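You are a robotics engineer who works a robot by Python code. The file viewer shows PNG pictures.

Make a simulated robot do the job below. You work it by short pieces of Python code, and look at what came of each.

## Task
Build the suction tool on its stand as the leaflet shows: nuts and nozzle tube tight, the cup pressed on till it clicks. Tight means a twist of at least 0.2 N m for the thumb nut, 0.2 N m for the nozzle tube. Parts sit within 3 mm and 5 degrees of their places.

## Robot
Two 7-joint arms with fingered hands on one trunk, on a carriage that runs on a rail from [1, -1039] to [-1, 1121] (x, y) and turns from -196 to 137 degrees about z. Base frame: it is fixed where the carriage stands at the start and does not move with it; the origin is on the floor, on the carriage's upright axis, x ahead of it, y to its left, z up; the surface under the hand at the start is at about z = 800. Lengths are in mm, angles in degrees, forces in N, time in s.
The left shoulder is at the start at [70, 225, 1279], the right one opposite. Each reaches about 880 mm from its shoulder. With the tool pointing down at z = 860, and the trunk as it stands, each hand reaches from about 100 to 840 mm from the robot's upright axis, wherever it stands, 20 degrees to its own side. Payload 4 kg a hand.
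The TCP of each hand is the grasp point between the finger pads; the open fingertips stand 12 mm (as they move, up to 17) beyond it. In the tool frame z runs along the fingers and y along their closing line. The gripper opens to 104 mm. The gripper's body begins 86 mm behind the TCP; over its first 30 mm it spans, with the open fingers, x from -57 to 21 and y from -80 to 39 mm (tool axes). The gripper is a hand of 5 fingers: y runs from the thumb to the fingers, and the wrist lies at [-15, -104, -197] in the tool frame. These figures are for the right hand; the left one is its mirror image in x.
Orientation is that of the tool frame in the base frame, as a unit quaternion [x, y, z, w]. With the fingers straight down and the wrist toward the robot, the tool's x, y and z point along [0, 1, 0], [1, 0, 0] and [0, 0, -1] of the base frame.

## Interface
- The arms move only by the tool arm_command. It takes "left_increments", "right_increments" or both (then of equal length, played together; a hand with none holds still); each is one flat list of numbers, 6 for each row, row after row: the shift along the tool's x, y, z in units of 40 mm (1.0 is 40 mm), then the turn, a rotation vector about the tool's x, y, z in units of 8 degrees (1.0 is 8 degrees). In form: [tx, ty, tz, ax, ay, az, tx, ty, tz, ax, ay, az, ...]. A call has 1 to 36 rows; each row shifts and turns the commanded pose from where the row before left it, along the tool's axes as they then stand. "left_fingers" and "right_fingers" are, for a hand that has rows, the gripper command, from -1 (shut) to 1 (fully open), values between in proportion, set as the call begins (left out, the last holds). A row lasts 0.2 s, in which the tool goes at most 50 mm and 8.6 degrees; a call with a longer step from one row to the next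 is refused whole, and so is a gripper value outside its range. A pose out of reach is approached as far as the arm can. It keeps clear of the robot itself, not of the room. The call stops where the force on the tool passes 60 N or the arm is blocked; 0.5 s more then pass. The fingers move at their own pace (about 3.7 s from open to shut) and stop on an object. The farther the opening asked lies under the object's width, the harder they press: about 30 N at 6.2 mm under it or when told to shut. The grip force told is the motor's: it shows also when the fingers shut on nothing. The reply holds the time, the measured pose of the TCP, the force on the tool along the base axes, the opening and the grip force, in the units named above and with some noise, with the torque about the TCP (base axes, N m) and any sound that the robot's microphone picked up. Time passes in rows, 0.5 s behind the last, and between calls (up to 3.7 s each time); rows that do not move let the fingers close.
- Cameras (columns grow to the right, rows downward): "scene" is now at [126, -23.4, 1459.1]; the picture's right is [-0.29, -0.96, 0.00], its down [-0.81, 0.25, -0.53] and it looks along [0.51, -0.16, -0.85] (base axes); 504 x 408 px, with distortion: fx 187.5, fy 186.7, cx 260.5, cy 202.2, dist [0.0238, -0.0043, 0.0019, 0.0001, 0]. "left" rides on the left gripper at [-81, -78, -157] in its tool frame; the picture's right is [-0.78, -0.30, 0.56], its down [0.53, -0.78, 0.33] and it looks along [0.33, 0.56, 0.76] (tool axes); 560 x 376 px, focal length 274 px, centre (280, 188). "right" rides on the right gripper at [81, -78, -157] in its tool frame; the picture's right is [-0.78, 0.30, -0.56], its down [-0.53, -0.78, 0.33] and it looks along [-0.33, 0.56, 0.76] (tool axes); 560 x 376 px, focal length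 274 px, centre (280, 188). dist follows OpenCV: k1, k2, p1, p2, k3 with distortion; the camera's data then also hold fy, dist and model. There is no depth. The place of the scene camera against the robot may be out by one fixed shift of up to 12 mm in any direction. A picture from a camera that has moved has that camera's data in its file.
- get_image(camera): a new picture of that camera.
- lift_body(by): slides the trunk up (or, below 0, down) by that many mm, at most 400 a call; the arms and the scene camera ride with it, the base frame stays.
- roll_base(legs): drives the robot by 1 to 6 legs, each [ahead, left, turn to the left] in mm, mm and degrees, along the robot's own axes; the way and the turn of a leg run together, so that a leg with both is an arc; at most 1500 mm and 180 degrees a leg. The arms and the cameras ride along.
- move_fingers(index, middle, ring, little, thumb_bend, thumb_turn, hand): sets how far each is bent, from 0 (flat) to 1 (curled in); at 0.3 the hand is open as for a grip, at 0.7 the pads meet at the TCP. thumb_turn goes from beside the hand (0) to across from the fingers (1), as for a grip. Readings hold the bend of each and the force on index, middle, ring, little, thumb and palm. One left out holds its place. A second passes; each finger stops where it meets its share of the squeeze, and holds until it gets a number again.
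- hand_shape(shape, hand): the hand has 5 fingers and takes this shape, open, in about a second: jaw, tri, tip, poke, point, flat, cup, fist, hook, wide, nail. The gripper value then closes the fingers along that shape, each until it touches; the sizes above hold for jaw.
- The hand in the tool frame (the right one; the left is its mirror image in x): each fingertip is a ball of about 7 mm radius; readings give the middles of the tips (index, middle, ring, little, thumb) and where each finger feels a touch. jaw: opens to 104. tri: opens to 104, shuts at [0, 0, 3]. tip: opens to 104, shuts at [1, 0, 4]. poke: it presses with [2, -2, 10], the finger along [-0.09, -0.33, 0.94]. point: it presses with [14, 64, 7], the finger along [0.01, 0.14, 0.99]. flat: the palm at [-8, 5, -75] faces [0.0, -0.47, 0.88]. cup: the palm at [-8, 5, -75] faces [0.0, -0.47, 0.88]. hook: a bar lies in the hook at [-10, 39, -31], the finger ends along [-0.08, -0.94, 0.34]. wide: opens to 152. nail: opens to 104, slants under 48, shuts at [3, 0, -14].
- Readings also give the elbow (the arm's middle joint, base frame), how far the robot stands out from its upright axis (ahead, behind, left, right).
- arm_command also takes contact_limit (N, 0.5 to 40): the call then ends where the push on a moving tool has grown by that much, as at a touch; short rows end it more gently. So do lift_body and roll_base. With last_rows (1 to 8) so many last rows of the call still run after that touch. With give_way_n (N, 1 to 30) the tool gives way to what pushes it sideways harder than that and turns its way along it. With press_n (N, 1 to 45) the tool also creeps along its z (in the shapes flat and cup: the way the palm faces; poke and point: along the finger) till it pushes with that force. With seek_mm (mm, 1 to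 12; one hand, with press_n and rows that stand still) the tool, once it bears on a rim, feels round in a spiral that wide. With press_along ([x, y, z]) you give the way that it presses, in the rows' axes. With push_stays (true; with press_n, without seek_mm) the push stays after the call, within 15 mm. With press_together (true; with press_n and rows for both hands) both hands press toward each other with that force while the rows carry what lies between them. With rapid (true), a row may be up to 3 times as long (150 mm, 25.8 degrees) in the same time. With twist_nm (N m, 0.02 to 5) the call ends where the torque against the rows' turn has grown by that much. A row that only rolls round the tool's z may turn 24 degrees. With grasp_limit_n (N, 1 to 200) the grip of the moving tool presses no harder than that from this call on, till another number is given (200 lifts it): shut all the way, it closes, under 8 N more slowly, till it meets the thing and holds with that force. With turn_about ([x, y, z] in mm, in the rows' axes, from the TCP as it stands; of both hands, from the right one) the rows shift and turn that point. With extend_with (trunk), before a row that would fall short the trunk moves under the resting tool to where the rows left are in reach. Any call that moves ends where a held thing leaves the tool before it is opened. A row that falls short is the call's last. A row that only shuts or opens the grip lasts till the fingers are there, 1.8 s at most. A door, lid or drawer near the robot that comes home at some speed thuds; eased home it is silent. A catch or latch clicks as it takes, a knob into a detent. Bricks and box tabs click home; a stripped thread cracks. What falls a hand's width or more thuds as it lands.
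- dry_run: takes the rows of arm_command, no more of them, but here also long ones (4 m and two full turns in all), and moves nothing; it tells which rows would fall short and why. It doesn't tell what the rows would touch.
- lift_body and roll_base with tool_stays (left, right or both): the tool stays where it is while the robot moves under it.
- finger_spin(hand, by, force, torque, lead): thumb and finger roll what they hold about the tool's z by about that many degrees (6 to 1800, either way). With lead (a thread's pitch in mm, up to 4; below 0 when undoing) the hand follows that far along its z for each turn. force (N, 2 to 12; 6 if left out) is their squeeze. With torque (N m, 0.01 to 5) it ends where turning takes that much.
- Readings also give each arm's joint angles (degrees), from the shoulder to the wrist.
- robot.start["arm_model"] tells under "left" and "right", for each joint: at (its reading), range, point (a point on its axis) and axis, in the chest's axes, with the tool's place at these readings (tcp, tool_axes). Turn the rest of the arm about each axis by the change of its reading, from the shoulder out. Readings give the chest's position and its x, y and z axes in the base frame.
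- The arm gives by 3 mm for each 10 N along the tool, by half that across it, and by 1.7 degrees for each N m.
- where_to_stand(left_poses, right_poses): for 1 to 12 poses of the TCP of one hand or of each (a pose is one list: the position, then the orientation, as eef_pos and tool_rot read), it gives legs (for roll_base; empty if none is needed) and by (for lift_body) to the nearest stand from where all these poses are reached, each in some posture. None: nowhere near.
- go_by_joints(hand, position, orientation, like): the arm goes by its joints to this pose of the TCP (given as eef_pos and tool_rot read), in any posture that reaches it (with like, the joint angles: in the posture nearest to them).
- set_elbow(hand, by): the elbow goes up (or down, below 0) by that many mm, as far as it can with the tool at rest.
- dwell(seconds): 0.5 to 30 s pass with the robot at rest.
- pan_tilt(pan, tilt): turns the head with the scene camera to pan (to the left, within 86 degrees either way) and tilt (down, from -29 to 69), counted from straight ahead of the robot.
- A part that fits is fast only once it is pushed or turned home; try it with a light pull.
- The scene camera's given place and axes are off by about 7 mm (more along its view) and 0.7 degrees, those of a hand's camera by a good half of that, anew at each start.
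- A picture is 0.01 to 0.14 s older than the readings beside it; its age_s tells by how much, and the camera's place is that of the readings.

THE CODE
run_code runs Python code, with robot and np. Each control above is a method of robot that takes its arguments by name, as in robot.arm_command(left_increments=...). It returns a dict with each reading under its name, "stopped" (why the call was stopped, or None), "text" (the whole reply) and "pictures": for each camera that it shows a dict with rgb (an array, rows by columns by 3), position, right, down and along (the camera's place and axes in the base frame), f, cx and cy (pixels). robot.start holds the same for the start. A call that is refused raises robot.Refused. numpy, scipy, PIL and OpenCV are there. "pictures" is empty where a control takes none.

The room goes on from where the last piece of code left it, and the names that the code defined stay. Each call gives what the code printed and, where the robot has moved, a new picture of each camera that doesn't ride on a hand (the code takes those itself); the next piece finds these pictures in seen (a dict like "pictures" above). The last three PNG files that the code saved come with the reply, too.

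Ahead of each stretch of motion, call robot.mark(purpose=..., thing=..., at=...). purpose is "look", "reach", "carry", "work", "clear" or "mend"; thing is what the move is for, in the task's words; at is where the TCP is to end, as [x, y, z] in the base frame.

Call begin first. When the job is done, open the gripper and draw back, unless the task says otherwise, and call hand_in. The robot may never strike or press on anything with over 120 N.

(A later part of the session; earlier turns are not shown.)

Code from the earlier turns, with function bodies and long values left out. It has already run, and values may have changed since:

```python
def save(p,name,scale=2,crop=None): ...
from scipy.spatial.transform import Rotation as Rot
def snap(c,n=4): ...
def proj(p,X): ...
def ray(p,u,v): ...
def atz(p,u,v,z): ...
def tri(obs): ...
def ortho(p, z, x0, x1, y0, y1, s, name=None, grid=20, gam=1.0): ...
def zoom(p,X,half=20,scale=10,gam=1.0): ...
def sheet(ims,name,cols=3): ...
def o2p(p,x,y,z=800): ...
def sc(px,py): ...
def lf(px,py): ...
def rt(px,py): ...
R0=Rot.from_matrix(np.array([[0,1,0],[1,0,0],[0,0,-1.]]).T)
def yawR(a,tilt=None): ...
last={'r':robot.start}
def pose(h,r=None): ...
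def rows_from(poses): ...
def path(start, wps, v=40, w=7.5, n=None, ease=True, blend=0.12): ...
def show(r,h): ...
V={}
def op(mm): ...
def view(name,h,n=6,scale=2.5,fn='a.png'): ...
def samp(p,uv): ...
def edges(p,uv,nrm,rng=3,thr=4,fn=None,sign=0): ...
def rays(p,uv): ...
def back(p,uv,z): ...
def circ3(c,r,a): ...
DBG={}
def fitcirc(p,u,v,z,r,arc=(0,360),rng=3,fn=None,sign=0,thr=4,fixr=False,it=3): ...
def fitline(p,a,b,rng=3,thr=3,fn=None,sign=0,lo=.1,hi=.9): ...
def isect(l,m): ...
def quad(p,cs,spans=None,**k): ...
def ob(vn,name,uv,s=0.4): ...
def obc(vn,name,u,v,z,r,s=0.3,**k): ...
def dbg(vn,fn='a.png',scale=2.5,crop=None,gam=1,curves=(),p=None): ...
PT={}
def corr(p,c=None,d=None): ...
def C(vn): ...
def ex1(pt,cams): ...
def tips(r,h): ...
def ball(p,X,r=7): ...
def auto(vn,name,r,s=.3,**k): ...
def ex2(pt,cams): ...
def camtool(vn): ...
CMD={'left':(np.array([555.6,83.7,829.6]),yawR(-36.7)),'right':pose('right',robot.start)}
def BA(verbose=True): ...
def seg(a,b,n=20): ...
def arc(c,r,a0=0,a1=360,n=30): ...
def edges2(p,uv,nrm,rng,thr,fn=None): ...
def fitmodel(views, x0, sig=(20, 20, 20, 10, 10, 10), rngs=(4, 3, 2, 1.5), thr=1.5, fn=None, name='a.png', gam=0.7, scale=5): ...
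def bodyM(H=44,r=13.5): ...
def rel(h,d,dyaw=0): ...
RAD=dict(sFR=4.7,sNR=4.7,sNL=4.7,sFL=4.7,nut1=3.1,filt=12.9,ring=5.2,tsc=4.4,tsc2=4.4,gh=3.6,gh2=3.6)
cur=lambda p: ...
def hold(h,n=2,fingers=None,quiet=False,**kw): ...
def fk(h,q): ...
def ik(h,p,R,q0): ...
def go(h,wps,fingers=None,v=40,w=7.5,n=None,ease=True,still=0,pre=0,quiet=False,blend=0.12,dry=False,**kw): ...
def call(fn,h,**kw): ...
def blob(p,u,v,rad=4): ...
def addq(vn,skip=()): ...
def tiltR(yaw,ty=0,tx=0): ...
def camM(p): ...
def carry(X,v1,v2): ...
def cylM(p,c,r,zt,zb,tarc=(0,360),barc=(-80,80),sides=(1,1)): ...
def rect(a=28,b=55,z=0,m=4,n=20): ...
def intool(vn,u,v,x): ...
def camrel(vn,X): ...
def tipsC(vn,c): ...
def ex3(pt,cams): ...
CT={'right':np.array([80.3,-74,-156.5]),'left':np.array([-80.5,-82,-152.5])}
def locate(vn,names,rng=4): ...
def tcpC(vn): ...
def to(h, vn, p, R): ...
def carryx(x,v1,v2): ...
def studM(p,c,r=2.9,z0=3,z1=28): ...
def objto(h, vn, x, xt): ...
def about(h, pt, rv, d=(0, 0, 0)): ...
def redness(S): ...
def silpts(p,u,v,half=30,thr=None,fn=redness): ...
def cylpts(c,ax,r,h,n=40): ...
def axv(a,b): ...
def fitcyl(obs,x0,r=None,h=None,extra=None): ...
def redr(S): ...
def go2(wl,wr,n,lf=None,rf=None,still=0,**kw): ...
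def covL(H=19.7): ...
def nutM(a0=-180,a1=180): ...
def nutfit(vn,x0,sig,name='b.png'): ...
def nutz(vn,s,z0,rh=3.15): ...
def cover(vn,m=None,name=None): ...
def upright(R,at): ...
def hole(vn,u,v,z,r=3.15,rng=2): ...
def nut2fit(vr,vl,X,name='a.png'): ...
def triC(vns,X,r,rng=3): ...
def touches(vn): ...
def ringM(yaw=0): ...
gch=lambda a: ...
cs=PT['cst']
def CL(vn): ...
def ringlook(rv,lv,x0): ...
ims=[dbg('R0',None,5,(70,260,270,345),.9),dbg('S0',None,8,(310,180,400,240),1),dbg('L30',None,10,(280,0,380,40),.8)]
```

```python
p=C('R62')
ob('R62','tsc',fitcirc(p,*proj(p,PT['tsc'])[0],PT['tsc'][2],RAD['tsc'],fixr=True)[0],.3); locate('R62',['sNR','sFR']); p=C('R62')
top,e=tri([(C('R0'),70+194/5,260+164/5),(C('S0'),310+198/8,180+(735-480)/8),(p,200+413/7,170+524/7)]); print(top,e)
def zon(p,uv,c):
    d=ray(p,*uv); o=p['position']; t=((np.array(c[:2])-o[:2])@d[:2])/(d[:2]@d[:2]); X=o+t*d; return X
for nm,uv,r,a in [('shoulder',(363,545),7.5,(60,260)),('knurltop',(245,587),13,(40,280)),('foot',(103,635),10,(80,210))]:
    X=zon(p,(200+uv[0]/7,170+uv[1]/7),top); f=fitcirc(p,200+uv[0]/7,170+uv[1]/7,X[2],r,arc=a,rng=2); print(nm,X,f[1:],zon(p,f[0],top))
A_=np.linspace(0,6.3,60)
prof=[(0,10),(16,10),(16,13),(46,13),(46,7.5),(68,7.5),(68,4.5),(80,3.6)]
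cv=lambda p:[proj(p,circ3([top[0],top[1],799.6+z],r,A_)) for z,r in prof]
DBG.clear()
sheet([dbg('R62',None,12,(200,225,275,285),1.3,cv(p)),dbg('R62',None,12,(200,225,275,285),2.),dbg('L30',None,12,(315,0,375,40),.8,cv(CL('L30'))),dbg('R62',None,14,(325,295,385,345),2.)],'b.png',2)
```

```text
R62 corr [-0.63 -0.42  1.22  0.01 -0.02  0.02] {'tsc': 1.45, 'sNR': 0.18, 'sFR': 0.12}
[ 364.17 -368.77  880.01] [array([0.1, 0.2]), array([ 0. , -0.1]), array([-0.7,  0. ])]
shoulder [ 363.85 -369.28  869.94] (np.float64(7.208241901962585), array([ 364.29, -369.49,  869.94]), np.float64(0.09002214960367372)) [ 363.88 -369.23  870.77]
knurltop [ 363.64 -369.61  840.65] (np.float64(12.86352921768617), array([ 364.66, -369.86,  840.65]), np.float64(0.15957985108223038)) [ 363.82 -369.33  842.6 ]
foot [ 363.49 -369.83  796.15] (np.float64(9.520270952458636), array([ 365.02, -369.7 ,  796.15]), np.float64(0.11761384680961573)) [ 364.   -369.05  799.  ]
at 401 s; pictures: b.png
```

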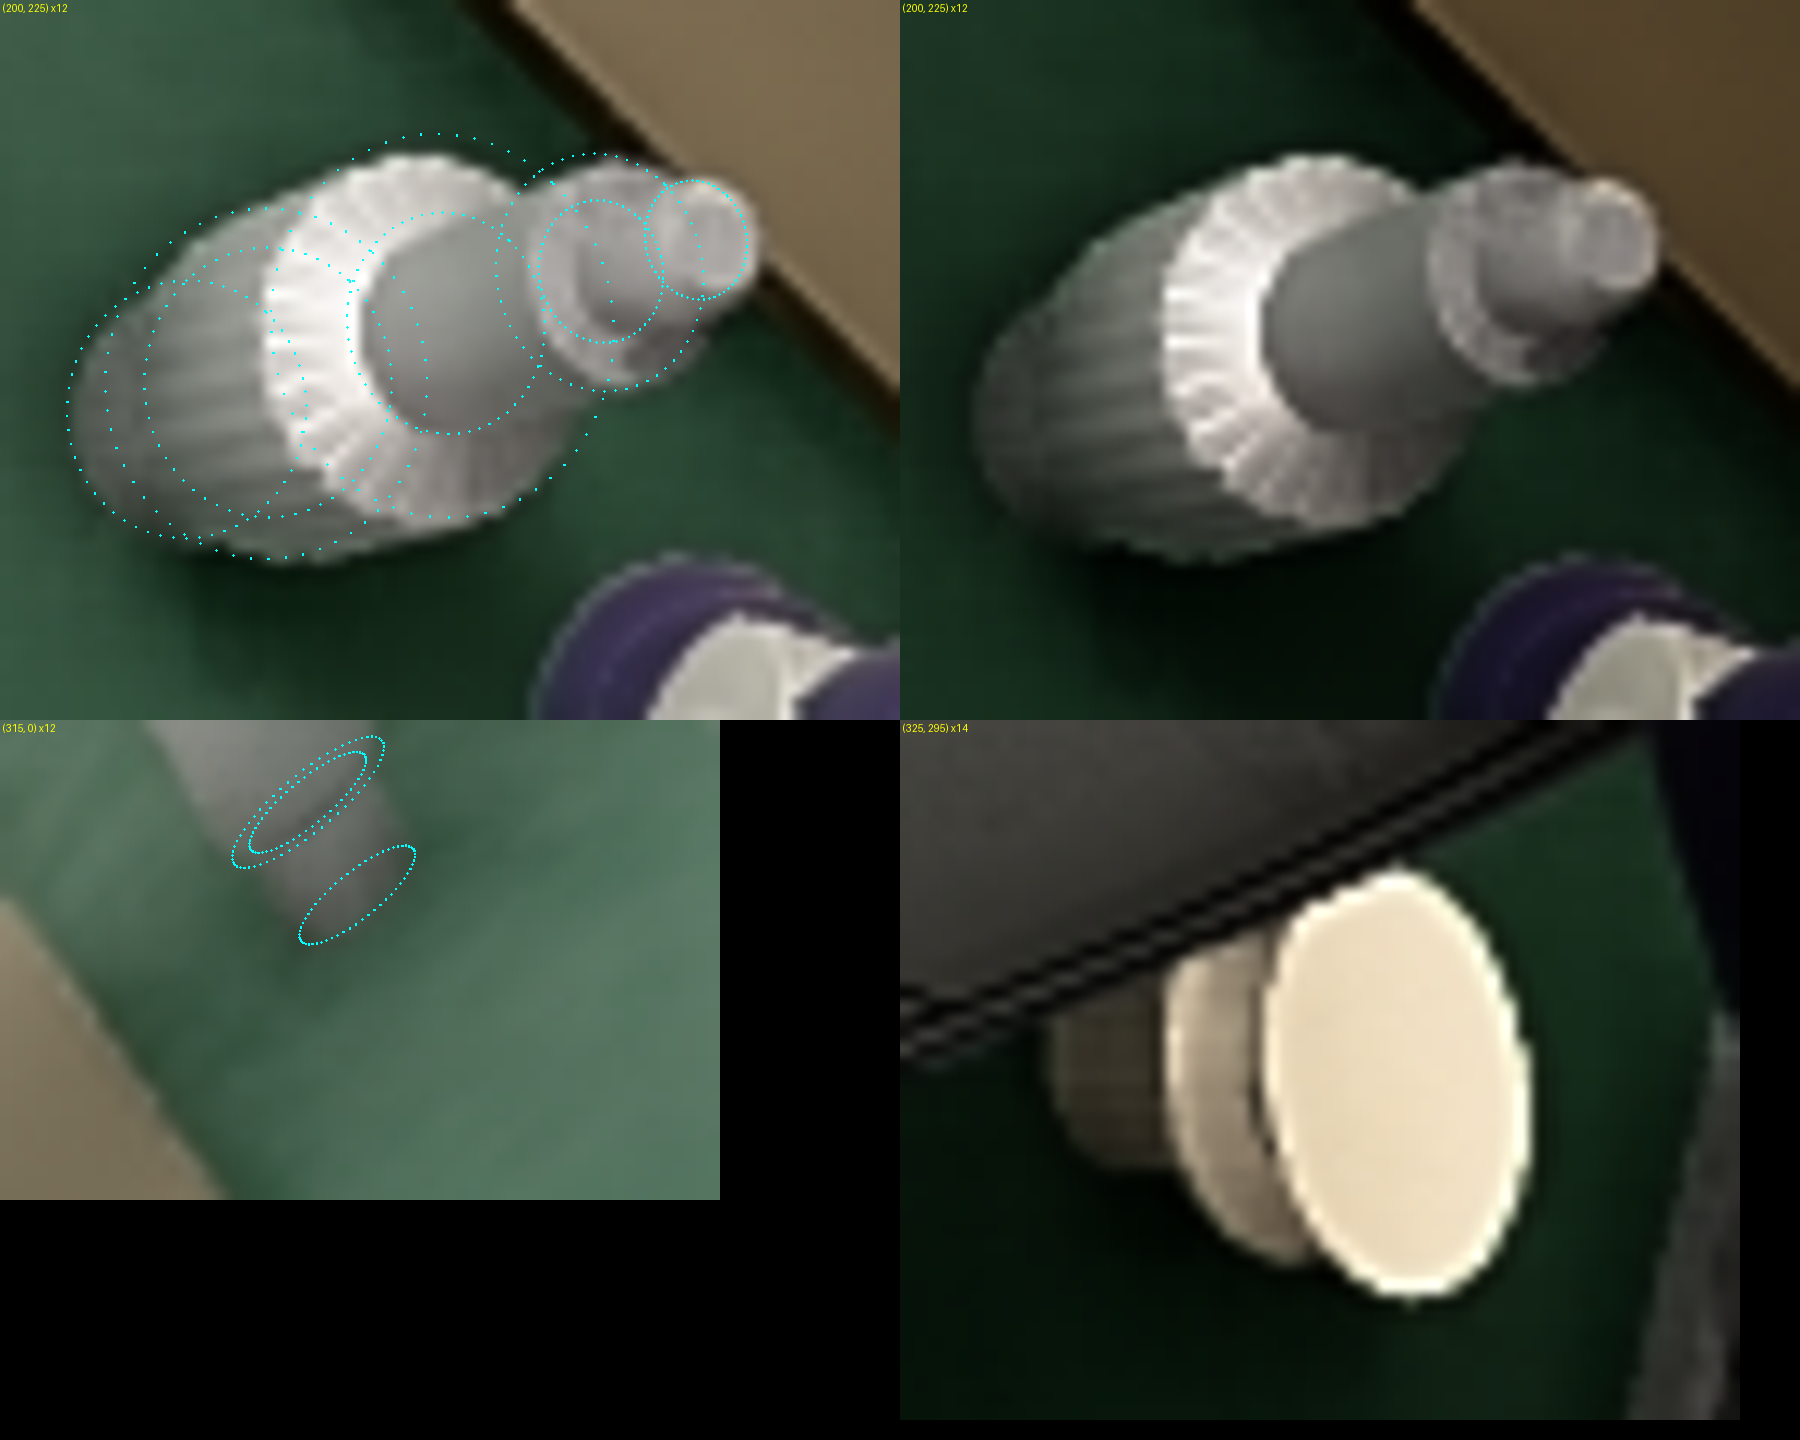

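```python
tbx=np.array([363.9,-369.2]); g=np.array([0,-0.5,3.5])
Rg=yawR(15)
go('right',[to('right','R62',np.r_[tbx,859.6]-Rg.apply(g),Rg)],fingers=op(24),n=5)
view('R63','right',fn=None); locate('R63',['sNR','sFR','tsc'])
def tubeM(p,c,parts='fkcst'):
    d=p['position']-np.array(c[:3]); a=np.degrees(np.arctan2(d[1],d[0])); m=[]
    def sides(r,z0,z1,n=8):
        h=np.degrees(np.arccos(r/np.hypot(*d[:2])))
        return [seg(e+[0,0,z0],e+[0,0,z1],n) for e in [np.array([np.cos(np.radians(a+s*h)),np.sin(np.radians(a+s*h)),0])*r for s in(-1,1)]]
    if 'f' in parts: m+=[arc([0,0,0],10,a-60,a+60,14)]
    if 'l' in parts: m+=sides(10,1,13)
    if 'k' in parts: m+=sides(12.7,18,41,12)+[arc([0,0,43],12.7,a-110,a+60,20)]
    if 'K' in parts: m+=sides(12.7,18,41,12)
    if 'c' in parts: m+=[arc([0,0,47],7.2,a-70,a+70,12)]
    if 'u' in parts: m+=sides(7.2,49,69,12)
    if 's' in parts: m+=[arc([0,0,70.5],7.2,a-100,a+100,16)]
    if 't' in parts: m+=[arc([0,0,80.5],3.5,a+70,a+290,12)]
    return m
xt=fitmodel([(C('R62'),tubeM(C('R62'),[*tbx,799.6]))],[*tbx,799.6,0,0,0],sig=(5,5,.01,.01,.01,.01),rngs=(2,1.5,1.2),scale=8,gam=1.2,name='c.png')
xt=fitmodel([(C('R63'),tubeM(C('R63'),[*tbx,799.6]))],[*tbx,799.6,0,0,0],sig=(5,5,.01,.01,.01,.01),rngs=(3,2,1.5,1.2),scale=8,gam=1.2)
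T=tipsC('R63',CT['right'])[[0,4]]; print(T,T.mean(0),Rg.inv().apply(np.r_[xt[:2],859.6]-T.mean(0)))
```

```text
t 402.7 stopped: None
right pos [ 365.4 -367.8  862.2] ypr [15.37 -0.11  0.23] F [0.0, 0.3, 0.4] M [0.02, 0.02, 0.0] open 23.0 grip 0.0 ff [0.0, 0.0, 0.0, 0.0, 0.1, 0.0]
  tips [[0.9, 18.7, 4.4], [-9.0, -4.0, -47.6], [-24.8, -7.2, -54.7], [-36.5, -7.9, -61.9], [0.8, -19.2, 2.9]] q [-39.6, 59.2, 11.0, 123.1, 44.8, -41.7, 11.8]
   right joints allow a turn about the tool's z of : [130.0, -20.0]
  err [ 0.9  -0.11  1.42] [-0.   -0.    0.16]
R63 corr [-0.02 -0.29 -0.11 -0.01  0.01 -0.02] {'sNR': 0.03, 'sFR': 0.06}
fit [ 364.07 -369.39  799.6    -0.      0.     -0.  ] +- [0.05 0.05 0.01 0.01 0.01 0.01] med 0.22 98
fit [ 364.44 -369.62  799.6    -0.      0.     -0.  ] +- [0.06 0.05 0.01 0.01 0.01 0.01] med 0.28 95
[[ 381.94 -361.46  858.78]
 [ 345.42 -371.6   860.21]] [ 363.68 -366.53  859.5 ] [-3.18 -0.07 -0.1 ]
at 403 s; pictures: scene, c.png, a.png
```

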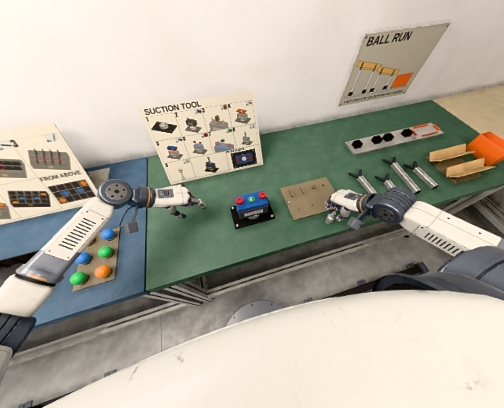

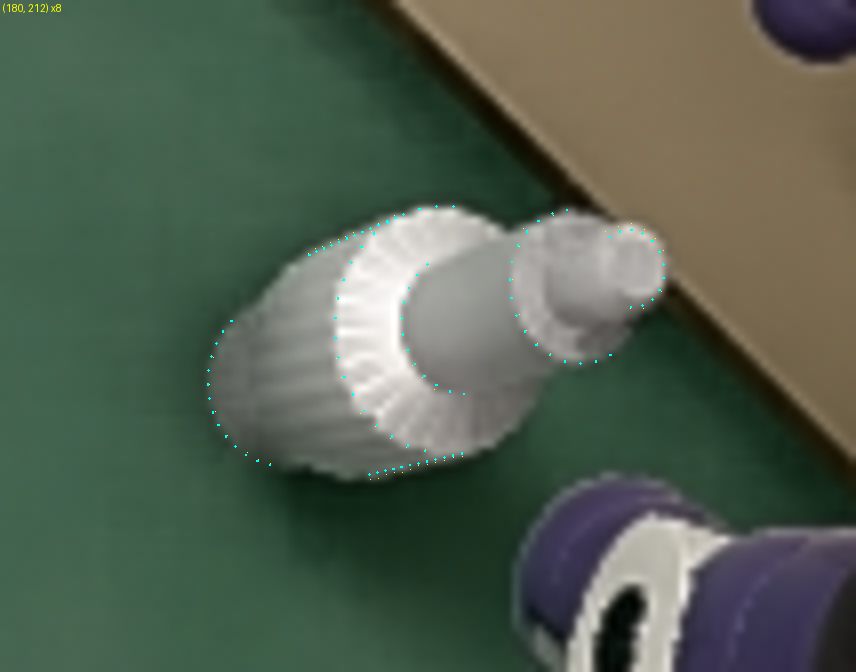

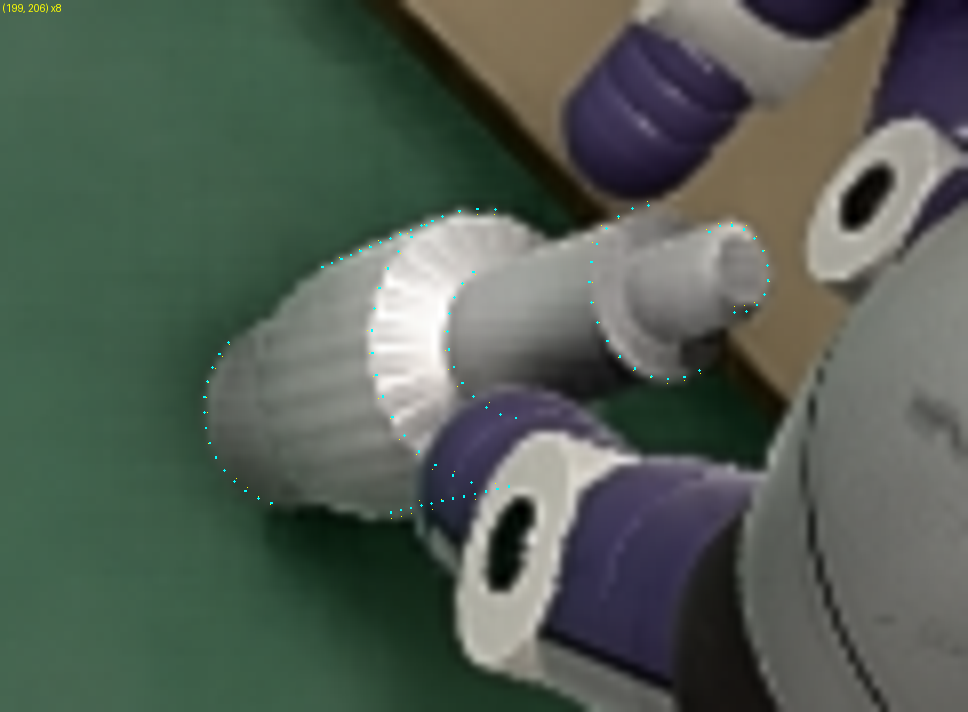

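```python
go('right',[rel('right',Rg.apply([-2.9,-0.2,0]))],n=2)
view('R64','right',fn=None); locate('R64',['sNR','sFR','tsc'])
xt=fitmodel([(C('R64'),tubeM(C('R64'),[*tbx,799.6]))],[*tbx,799.6,0,0,0],sig=(5,5,.01,.01,.01,.01),rngs=(3,2,1.5,1.2),scale=8,gam=1.2)
T=tipsC('R64',CT['right'])[[0,4]]; print(T,T.mean(0),Rg.inv().apply(np.r_[xt[:2],859.6]-T.mean(0)))
```

```text
t 403.6 stopped: None
right pos [ 364.9 -371.8  860.8] ypr [15.37 -0.11  0.23] F [-0.2, -0.1, -0.6] M [0.01, 0.0, -0.03] open 22.9 grip 0.0 ff [0.0, 0.1, 0.0, 0.0, 0.0, 0.1]
  tips [[0.9, 18.7, 4.4], [-8.6, -3.7, -46.9], [-24.8, -7.2, -54.7], [-37.1, -7.3, -62.1], [-0.1, -19.2, 3.2]] q [-40.0, 59.5, 11.4, 122.8, 45.4, -41.2, 11.5]
   right joints allow a turn about the tool's z of : [130.0, -20.0]
  err [-0.15 -1.26  0.02] [-0.   -0.    0.16]
R64 corr [-0.81  0.27  0.41  0.02 -0.01  0.  ] {'sNR': 0.21, 'sFR': 0.24}
fit [ 364.51 -368.62  799.6     0.      0.     -0.  ] +- [0.05 0.04 0.01 0.01 0.01 0.01] med 0.30 95
[[ 382.65 -362.91  858.  ]
 [ 346.37 -373.92  859.12]] [ 364.51 -368.42  858.56] [-0.19 -0.05 -1.04]
at 404 s; pictures: scene, a.png
```

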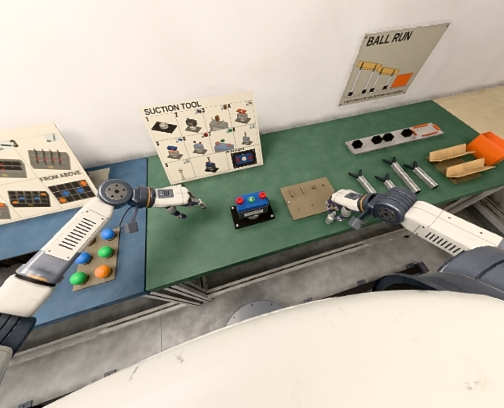

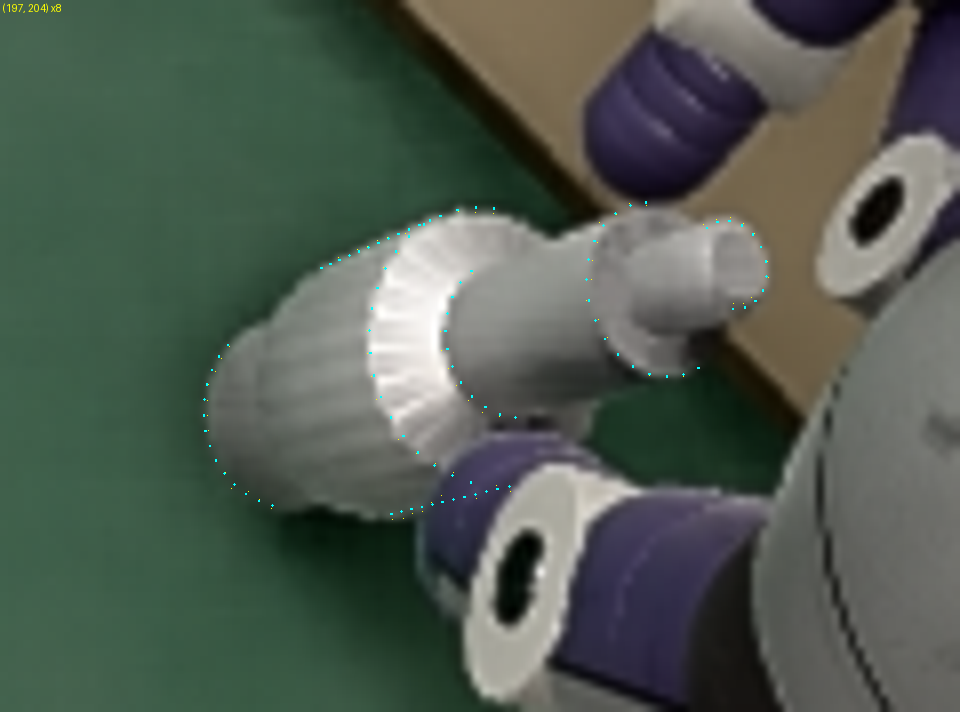

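```python
hold('right',3,fingers=-1,grasp_limit_n=7)
if min(last['r']['right_finger forces'][0],last['r']['right_finger forces'][4])>4:
    robot.mark(purpose='carry',thing='nozzle tube',at=[484.6,-98,975])
    go('right',[rel('right',[0,0,20])],n=5)
view('R65','right',fn=None); locate('R65',['sNR','sFR','tsc'])
x0=carryx(xt,'R64','R65'); print(x0)
xt2=fitmodel([(C('R65'),tubeM(C('R65'),x0))],x0,sig=(5,5,.3,.01,5,5),rngs=(3,2,1.5,1.2),scale=8,gam=1.2)
```

```text
t 405.3 stopped: None
right pos [ 365.1 -371.7  861.2] ypr [15.37 -0.11  0.23] F [-0.3, 0.0, 0.6] M [0.0, -0.01, 0.0] open 9.2 grip 7.4 ff [6.3, 0.0, 0.1, 0.0, 6.3, 0.0]
  tips [[1.5, 13.2, 3.5], [-9.2, -3.0, -55.2], [-25.7, -7.1, -62.1], [-36.5, -8.0, -67.7], [0.2, -11.2, 3.1]] q [-39.9, 59.5, 11.4, 122.8, 45.4, -41.3, 11.5]
   left_mean force : [-0.04, -0.12, 0.13]
   right_mean force : [0.05, -0.04, 0.17]
   right_touch : [[1.5, 7.6, 3.7], None, None, None, [1.9, -6.1, 2.9]]
   right joints allow a turn about the tool's z of : [130.0, -20.0]
t 406.8 stopped: None
right pos [ 365.7 -371.2  882.7] ypr [15.37 -0.11  0.23] F [-0.7, -0.8, -0.9] M [0.02, 0.02, -0.01] open 8.8 grip 6.9 ff [6.1, 0.1, 0.0, 0.1, 6.3, 0.0]
  tips [[1.5, 13.2, 3.5], [-8.2, -1.7, -57.0], [-25.4, -3.6, -66.0], [-36.8, -6.0, -69.9], [0.2, -11.2, 3.1]] q [-42.2, 60.6, 15.6, 125.2, 47.3, -43.2, 12.1]
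   right_touch : [[1.4, 7.6, 4.3], None, None, None, [2.3, -6.1, 3.1]]
   right joints allow a turn about the tool's z of : [130.0, -40.0]
  err [ 0.65 -0.66  1.92] [-0.   -0.    0.16]
R65 corr [-0.61  0.77  0.22  0.04  0.01  0.04] {'sNR': 0.08, 'sFR': 0.06}
[ 365.02 -369.31  819.82    0.07   -0.03   -0.06]
fit [ 363.97 -369.39  820.16    0.07    2.23   -1.55] +- [0.13 0.11 0.27 0.01 0.12 0.11] med 0.29 97
at 407 s; pictures: scene, a.png
```

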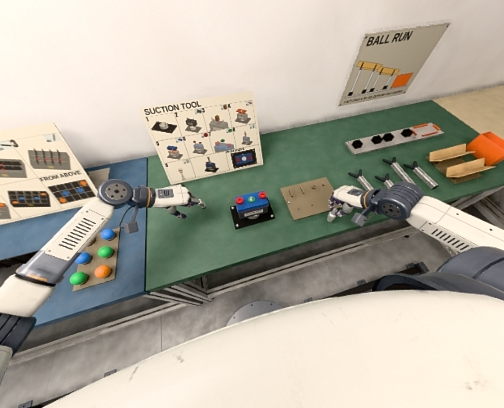

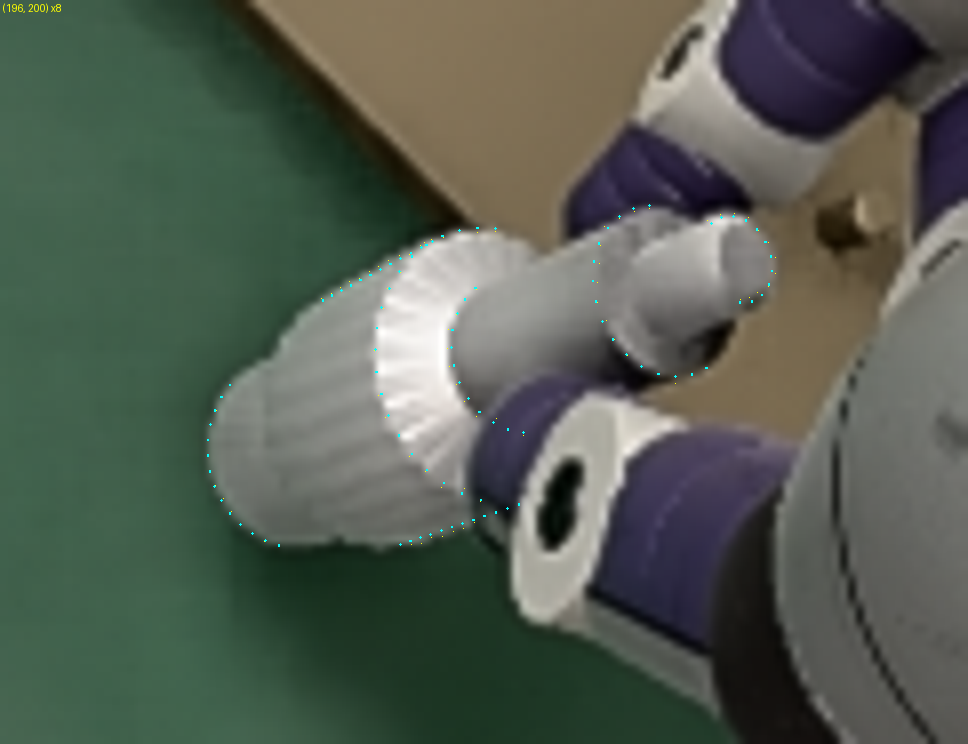

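```python
print(CMD['left'][0],(CMD['left'][1]*R0.inv()).as_euler('ZYX',degrees=True))
def camat(vn,pp,RR):
    h=V[vn]['hand']; a,A=pose(h,V[vn]['r']); c=dict(C(vn)); Q=RR*A.inv()
    c['position']=pp+Q.apply(c['position']-a)
    for k_ in('right','down','along'): c[k_]=Q.apply(c[k_])
    return c
for dz,tx in [(85,-15),(60,-27),(50,-30)]:
    pp=CMD['left'][0]+[0,0,dz]; RR=tiltR(-85,0,tx); c=camat('L30',pp,RR)
    print(dz,tx,c['position'],proj(c,[[484.6,-98,z] for z in(905,950,985,1025)]).round().tolist())
    go('left',[(pp,RR)],dry=True)
```

```text
[505. 105. 885.] [-85. -15.  -0.]
85 -15 [ 413.23  215.06 1095.3 ] [[309.0, 121.0], [289.0, 96.0], [270.0, 74.0], [246.0, 45.0]]
5 every row is in reach
left fingertips at the last pose, as now bent (base frame): [[510.0, 68.0, 976.0], [514.0, 121.0, 1014.0], [531.0, 127.0, 1021.0], [541.0, 131.0, 1028.0], [505.0, 141.0, 957.0]]
60 -27 [ 411.18  238.45 1043.11] [[318.0, 134.0], [297.0, 107.0], [279.0, 84.0], [257.0, 56.0]]
4 every row is in reach
left fingertips at the last pose, as now bent (base frame): [[510.0, 70.0, 958.0], [513.0, 130.0, 985.0], [530.0, 137.0, 991.0], [541.0, 142.0, 997.0], [505.0, 138.0, 925.0]]
50 -30 [ 410.75  243.37 1025.59] [[318.0, 134.0], [297.0, 107.0], [280.0, 84.0], [258.0, 56.0]]
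4 every row is in reach
left fingertips at the last pose, as now bent (base frame): [[510.0, 71.0, 950.0], [513.0, 132.0, 974.0], [530.0, 140.0, 979.0], [540.0, 145.0, 985.0], [505.0, 137.0, 913.0]]
at 407 s; pictures: scene
```

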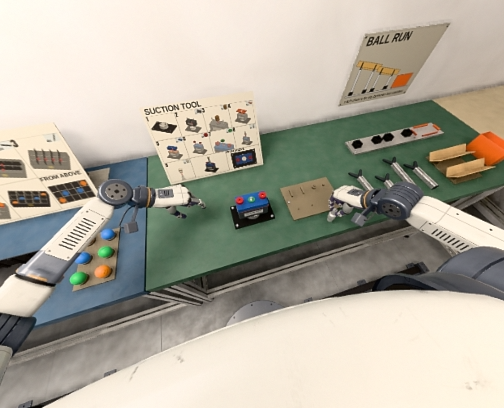

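```python
B=objto('right','R65',xt2,[cs[0],cs[1],923,10,0,0]); print(B[0],(B[1]*R0.inv()).as_euler('ZYX',degrees=True))
Rm=CMD['right'][1]
wr=[(np.array([385,-335,950.]),Rm),(np.array([455,-185,1000.]),B[1]),(B[0]+[-3,-14,12],B[1]),B]
go('right',wr,dry=True)
go2([(CMD['left'][0]+[0,0,35],tiltR(-85,0,-27))],wr,24)
view('R66','right',fn='a.png'); view('L36','left',fn='b.png')
locate('R66',['sNR','sNL','sFL','sFR','tsc','n1t','n2t']); locate('L36',['sNR','sNL','sFL','n1t'])
```

```text
[ 483.53 -101.01  983.6 ] [25.08 -2.67  1.15]
11 every row is in reach
right fingertips at the last pose, as now bent (base frame): [[495.0, -95.0, 980.0], [484.0, -112.0, 1041.0], [489.0, -128.0, 1049.0], [492.0, -140.0, 1053.0], [474.0, -106.0, 980.0]]
t 411.9 stopped: None
left pos [507.7 103.2 920.4] ypr [-85.74 -26.73  -0.07] F [-0.4, -0.3, 0.0] M [-0.02, 0.01, 0.02] open 61.6 grip 0.1 ff [0.1, 0.0, 0.1, 0.0, 0.0, 0.0]
  tips [[-0.7, 36.9, 4.4], [8.2, -4.2, -46.9], [24.4, -7.5, -54.7], [35.7, -8.4, -61.7], [-0.6, -38.6, 3.1]] q [31.2, 39.4, -41.0, 88.7, 107.4, -60.9, -72.4]
right pos [ 484.  -101.7  983.7] ypr [24.88 -2.41  1.13] F [-0.4, 0.0, 0.5] M [0.06, -0.02, -0.01] open 8.7 grip 6.5 ff [6.0, 0.0, 0.0, 0.1, 6.3, 0.0]
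  tips [[1.5, 13.2, 3.5], [-8.2, -1.7, -57.0], [-25.4, -3.6, -66.0], [-36.8, -6.0, -69.9], [0.9, -11.5, 2.6]] q [28.5, 32.6, -38.0, 124.8, 30.7, -84.5, 28.7]
   right_touch : [[2.3, 8.4, 4.1], None, None, None, [1.9, -6.0, 3.6]]
   left joints allow a turn about the tool's z of : [130.0, -200.0]
   right joints allow a turn about the tool's z of : [50.0, -220.0]
R66 corr [ 0.33 -0.42  0.19  0.02  0.01 -0.  ] {'sNR': 0.07, 'sNL': 0.05, 'sFL': 0.11, 'n1t': 0.16, 'n2t': 0.04}
no landmarks
at 412 s; pictures: scene, a.png, b.png
```

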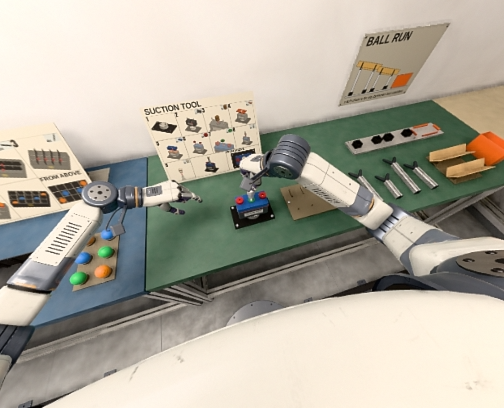

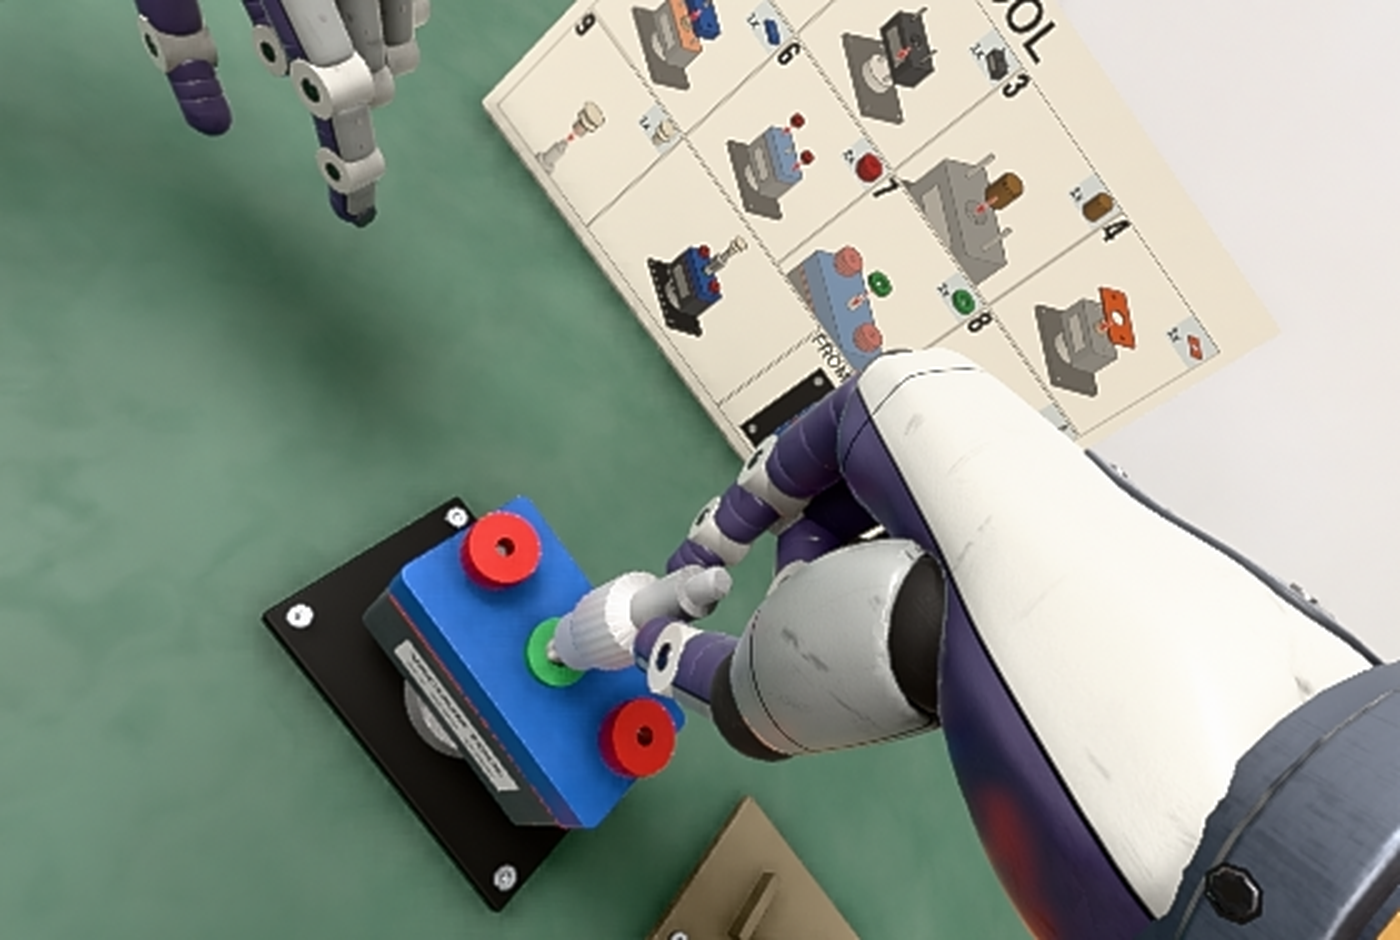

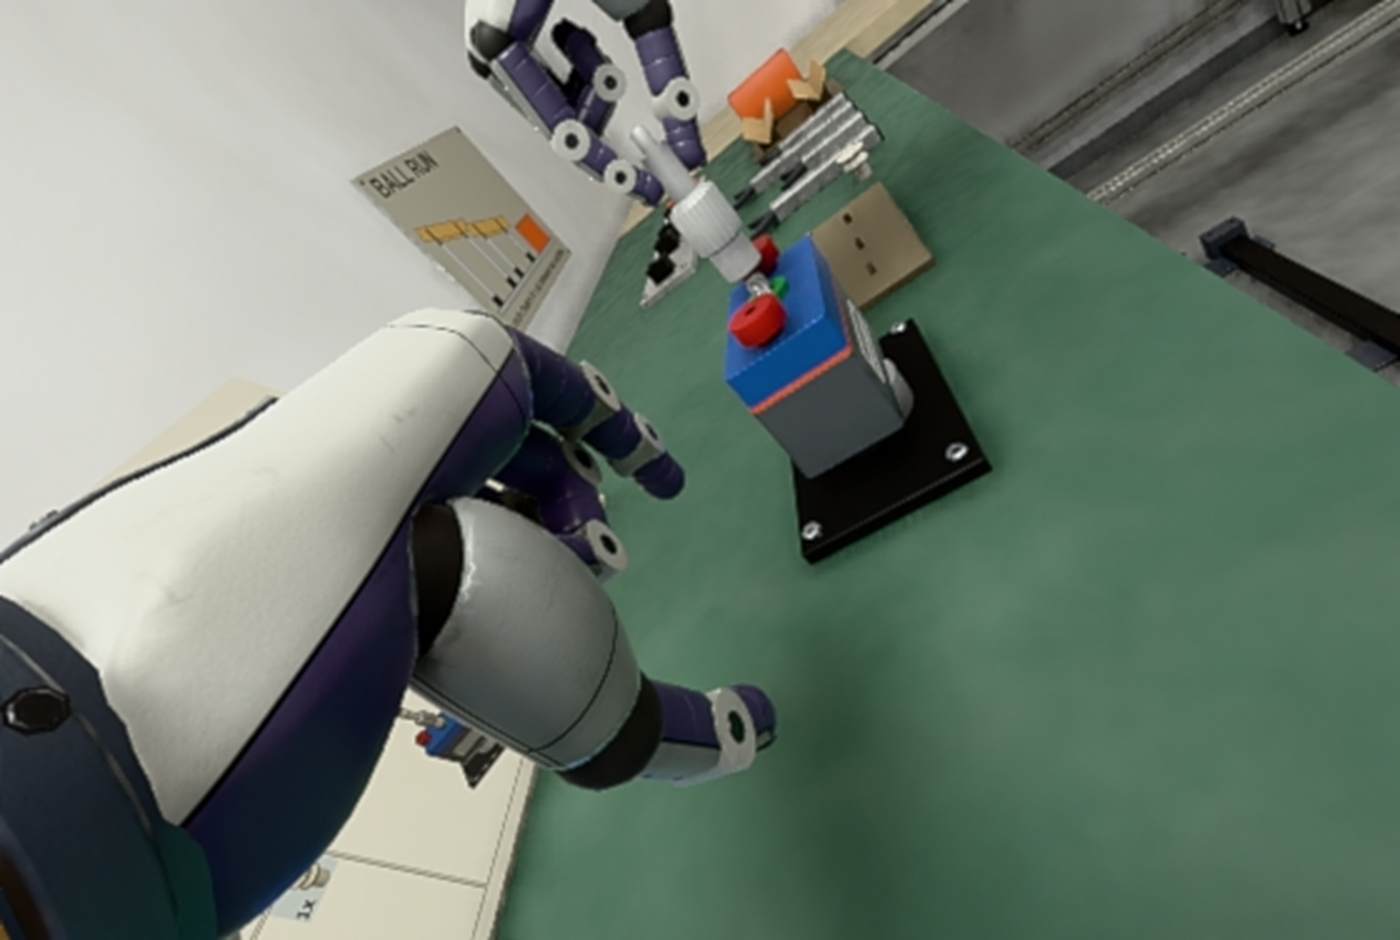

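```python
p=C('L36')
cv=[proj(p,circ3(PT[n],r,np.linspace(0,6.3,30))) for n,r in [('n1t',13),('cst',4.2),('n1t',3.15),('sNL',RAD['sNL']),('sFL',RAD['sFL']),('sNR',RAD['sNR'])]]
sheet([zoom(p,PT[n],14,16,.8) for n in ['n1t','cst','sNL','sFL','sNR']],'a.png',3)
print({n:proj(p,PT[n])[0] for n in ['n1t','cst','sNL','sFL','sNR']})
dbg('L36','b.png',6,(240,40,400,230),.8,cv)
```

```text
{'n1t': array([299.95, 124.09]), 'cst': array([301.01, 111.73]), 'sNL': array([382.66, 180.5 ]), 'sFL': array([324.49, 212.39]), 'sNR': array([359.42, 130.62])}
at 412 s; pictures: a.png, b.png
```

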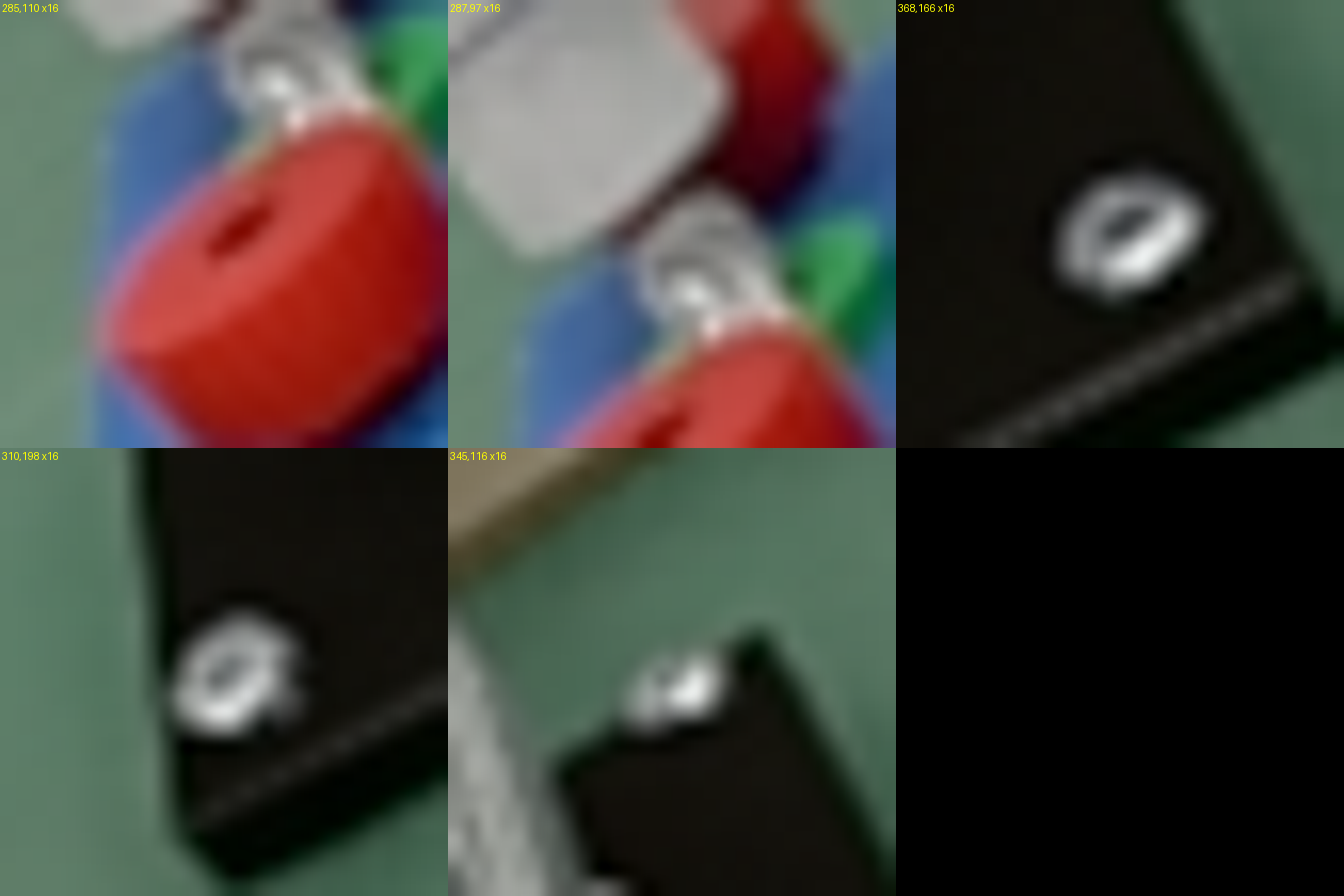

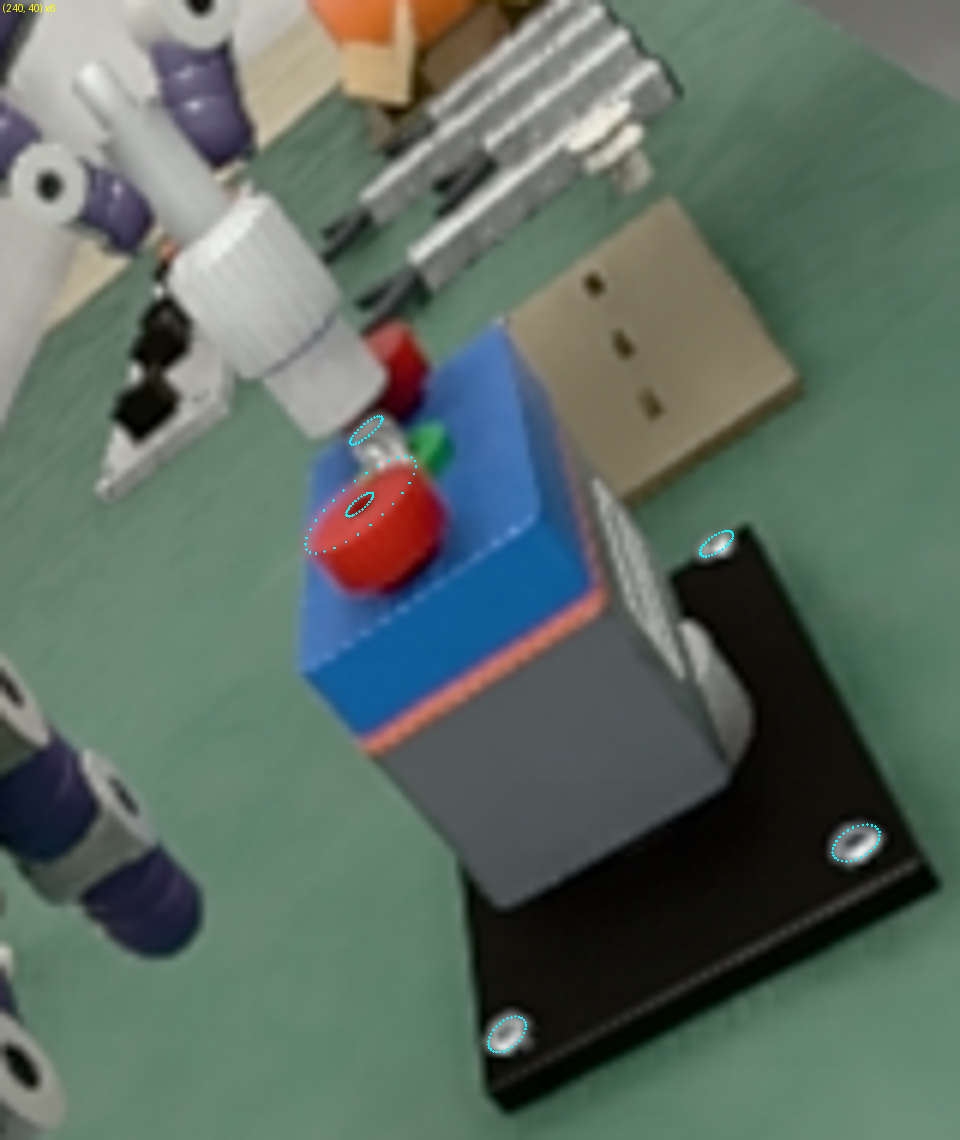

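```python
def CL(vn):
    p=dict(C('L36')); p['rgb']=V[vn]['rgb']; return p
def tubeL(p,c):
    d=p['position']-np.array(c[:3]); a=np.degrees(np.arctan2(d[1],d[0]))
    return tubeM(p,c,'flKu')
def tubefit(rv,lv,x0,name='a.png',parts='fkcst'):
    x0=np.array(x0,float); R_=Rot.from_euler('ZYX',x0[3:],degrees=True).apply([0,0,1.]); x0[3:]=[0,np.degrees(R_[0]),-np.degrees(R_[1])]
    x=fitmodel([(C(rv),tubeM(C(rv),x0,parts)),(CL(lv),tubeL(CL(lv),x0))],x0,sig=(5,5,3,.01,5,5),rngs=(3,2,1.5,1.2),scale=8,gam=1.2,name=name)
    print('off',x[:2]-cs[:2]); return x
x0=carryx(xt2,'R65','R66'); print(x0)
xt=tubefit('R66','L36',x0)
```

```text
[484.88 -98.68 921.67   9.62   0.16   0.08]
fit [484.24 -98.16 922.    -0.     0.38   0.17] +- [0.08 0.1  0.09 0.01 0.09 0.1 ] med 0.21 175
off [-0.32 -0.19]
at 412 s; pictures: a.png
```

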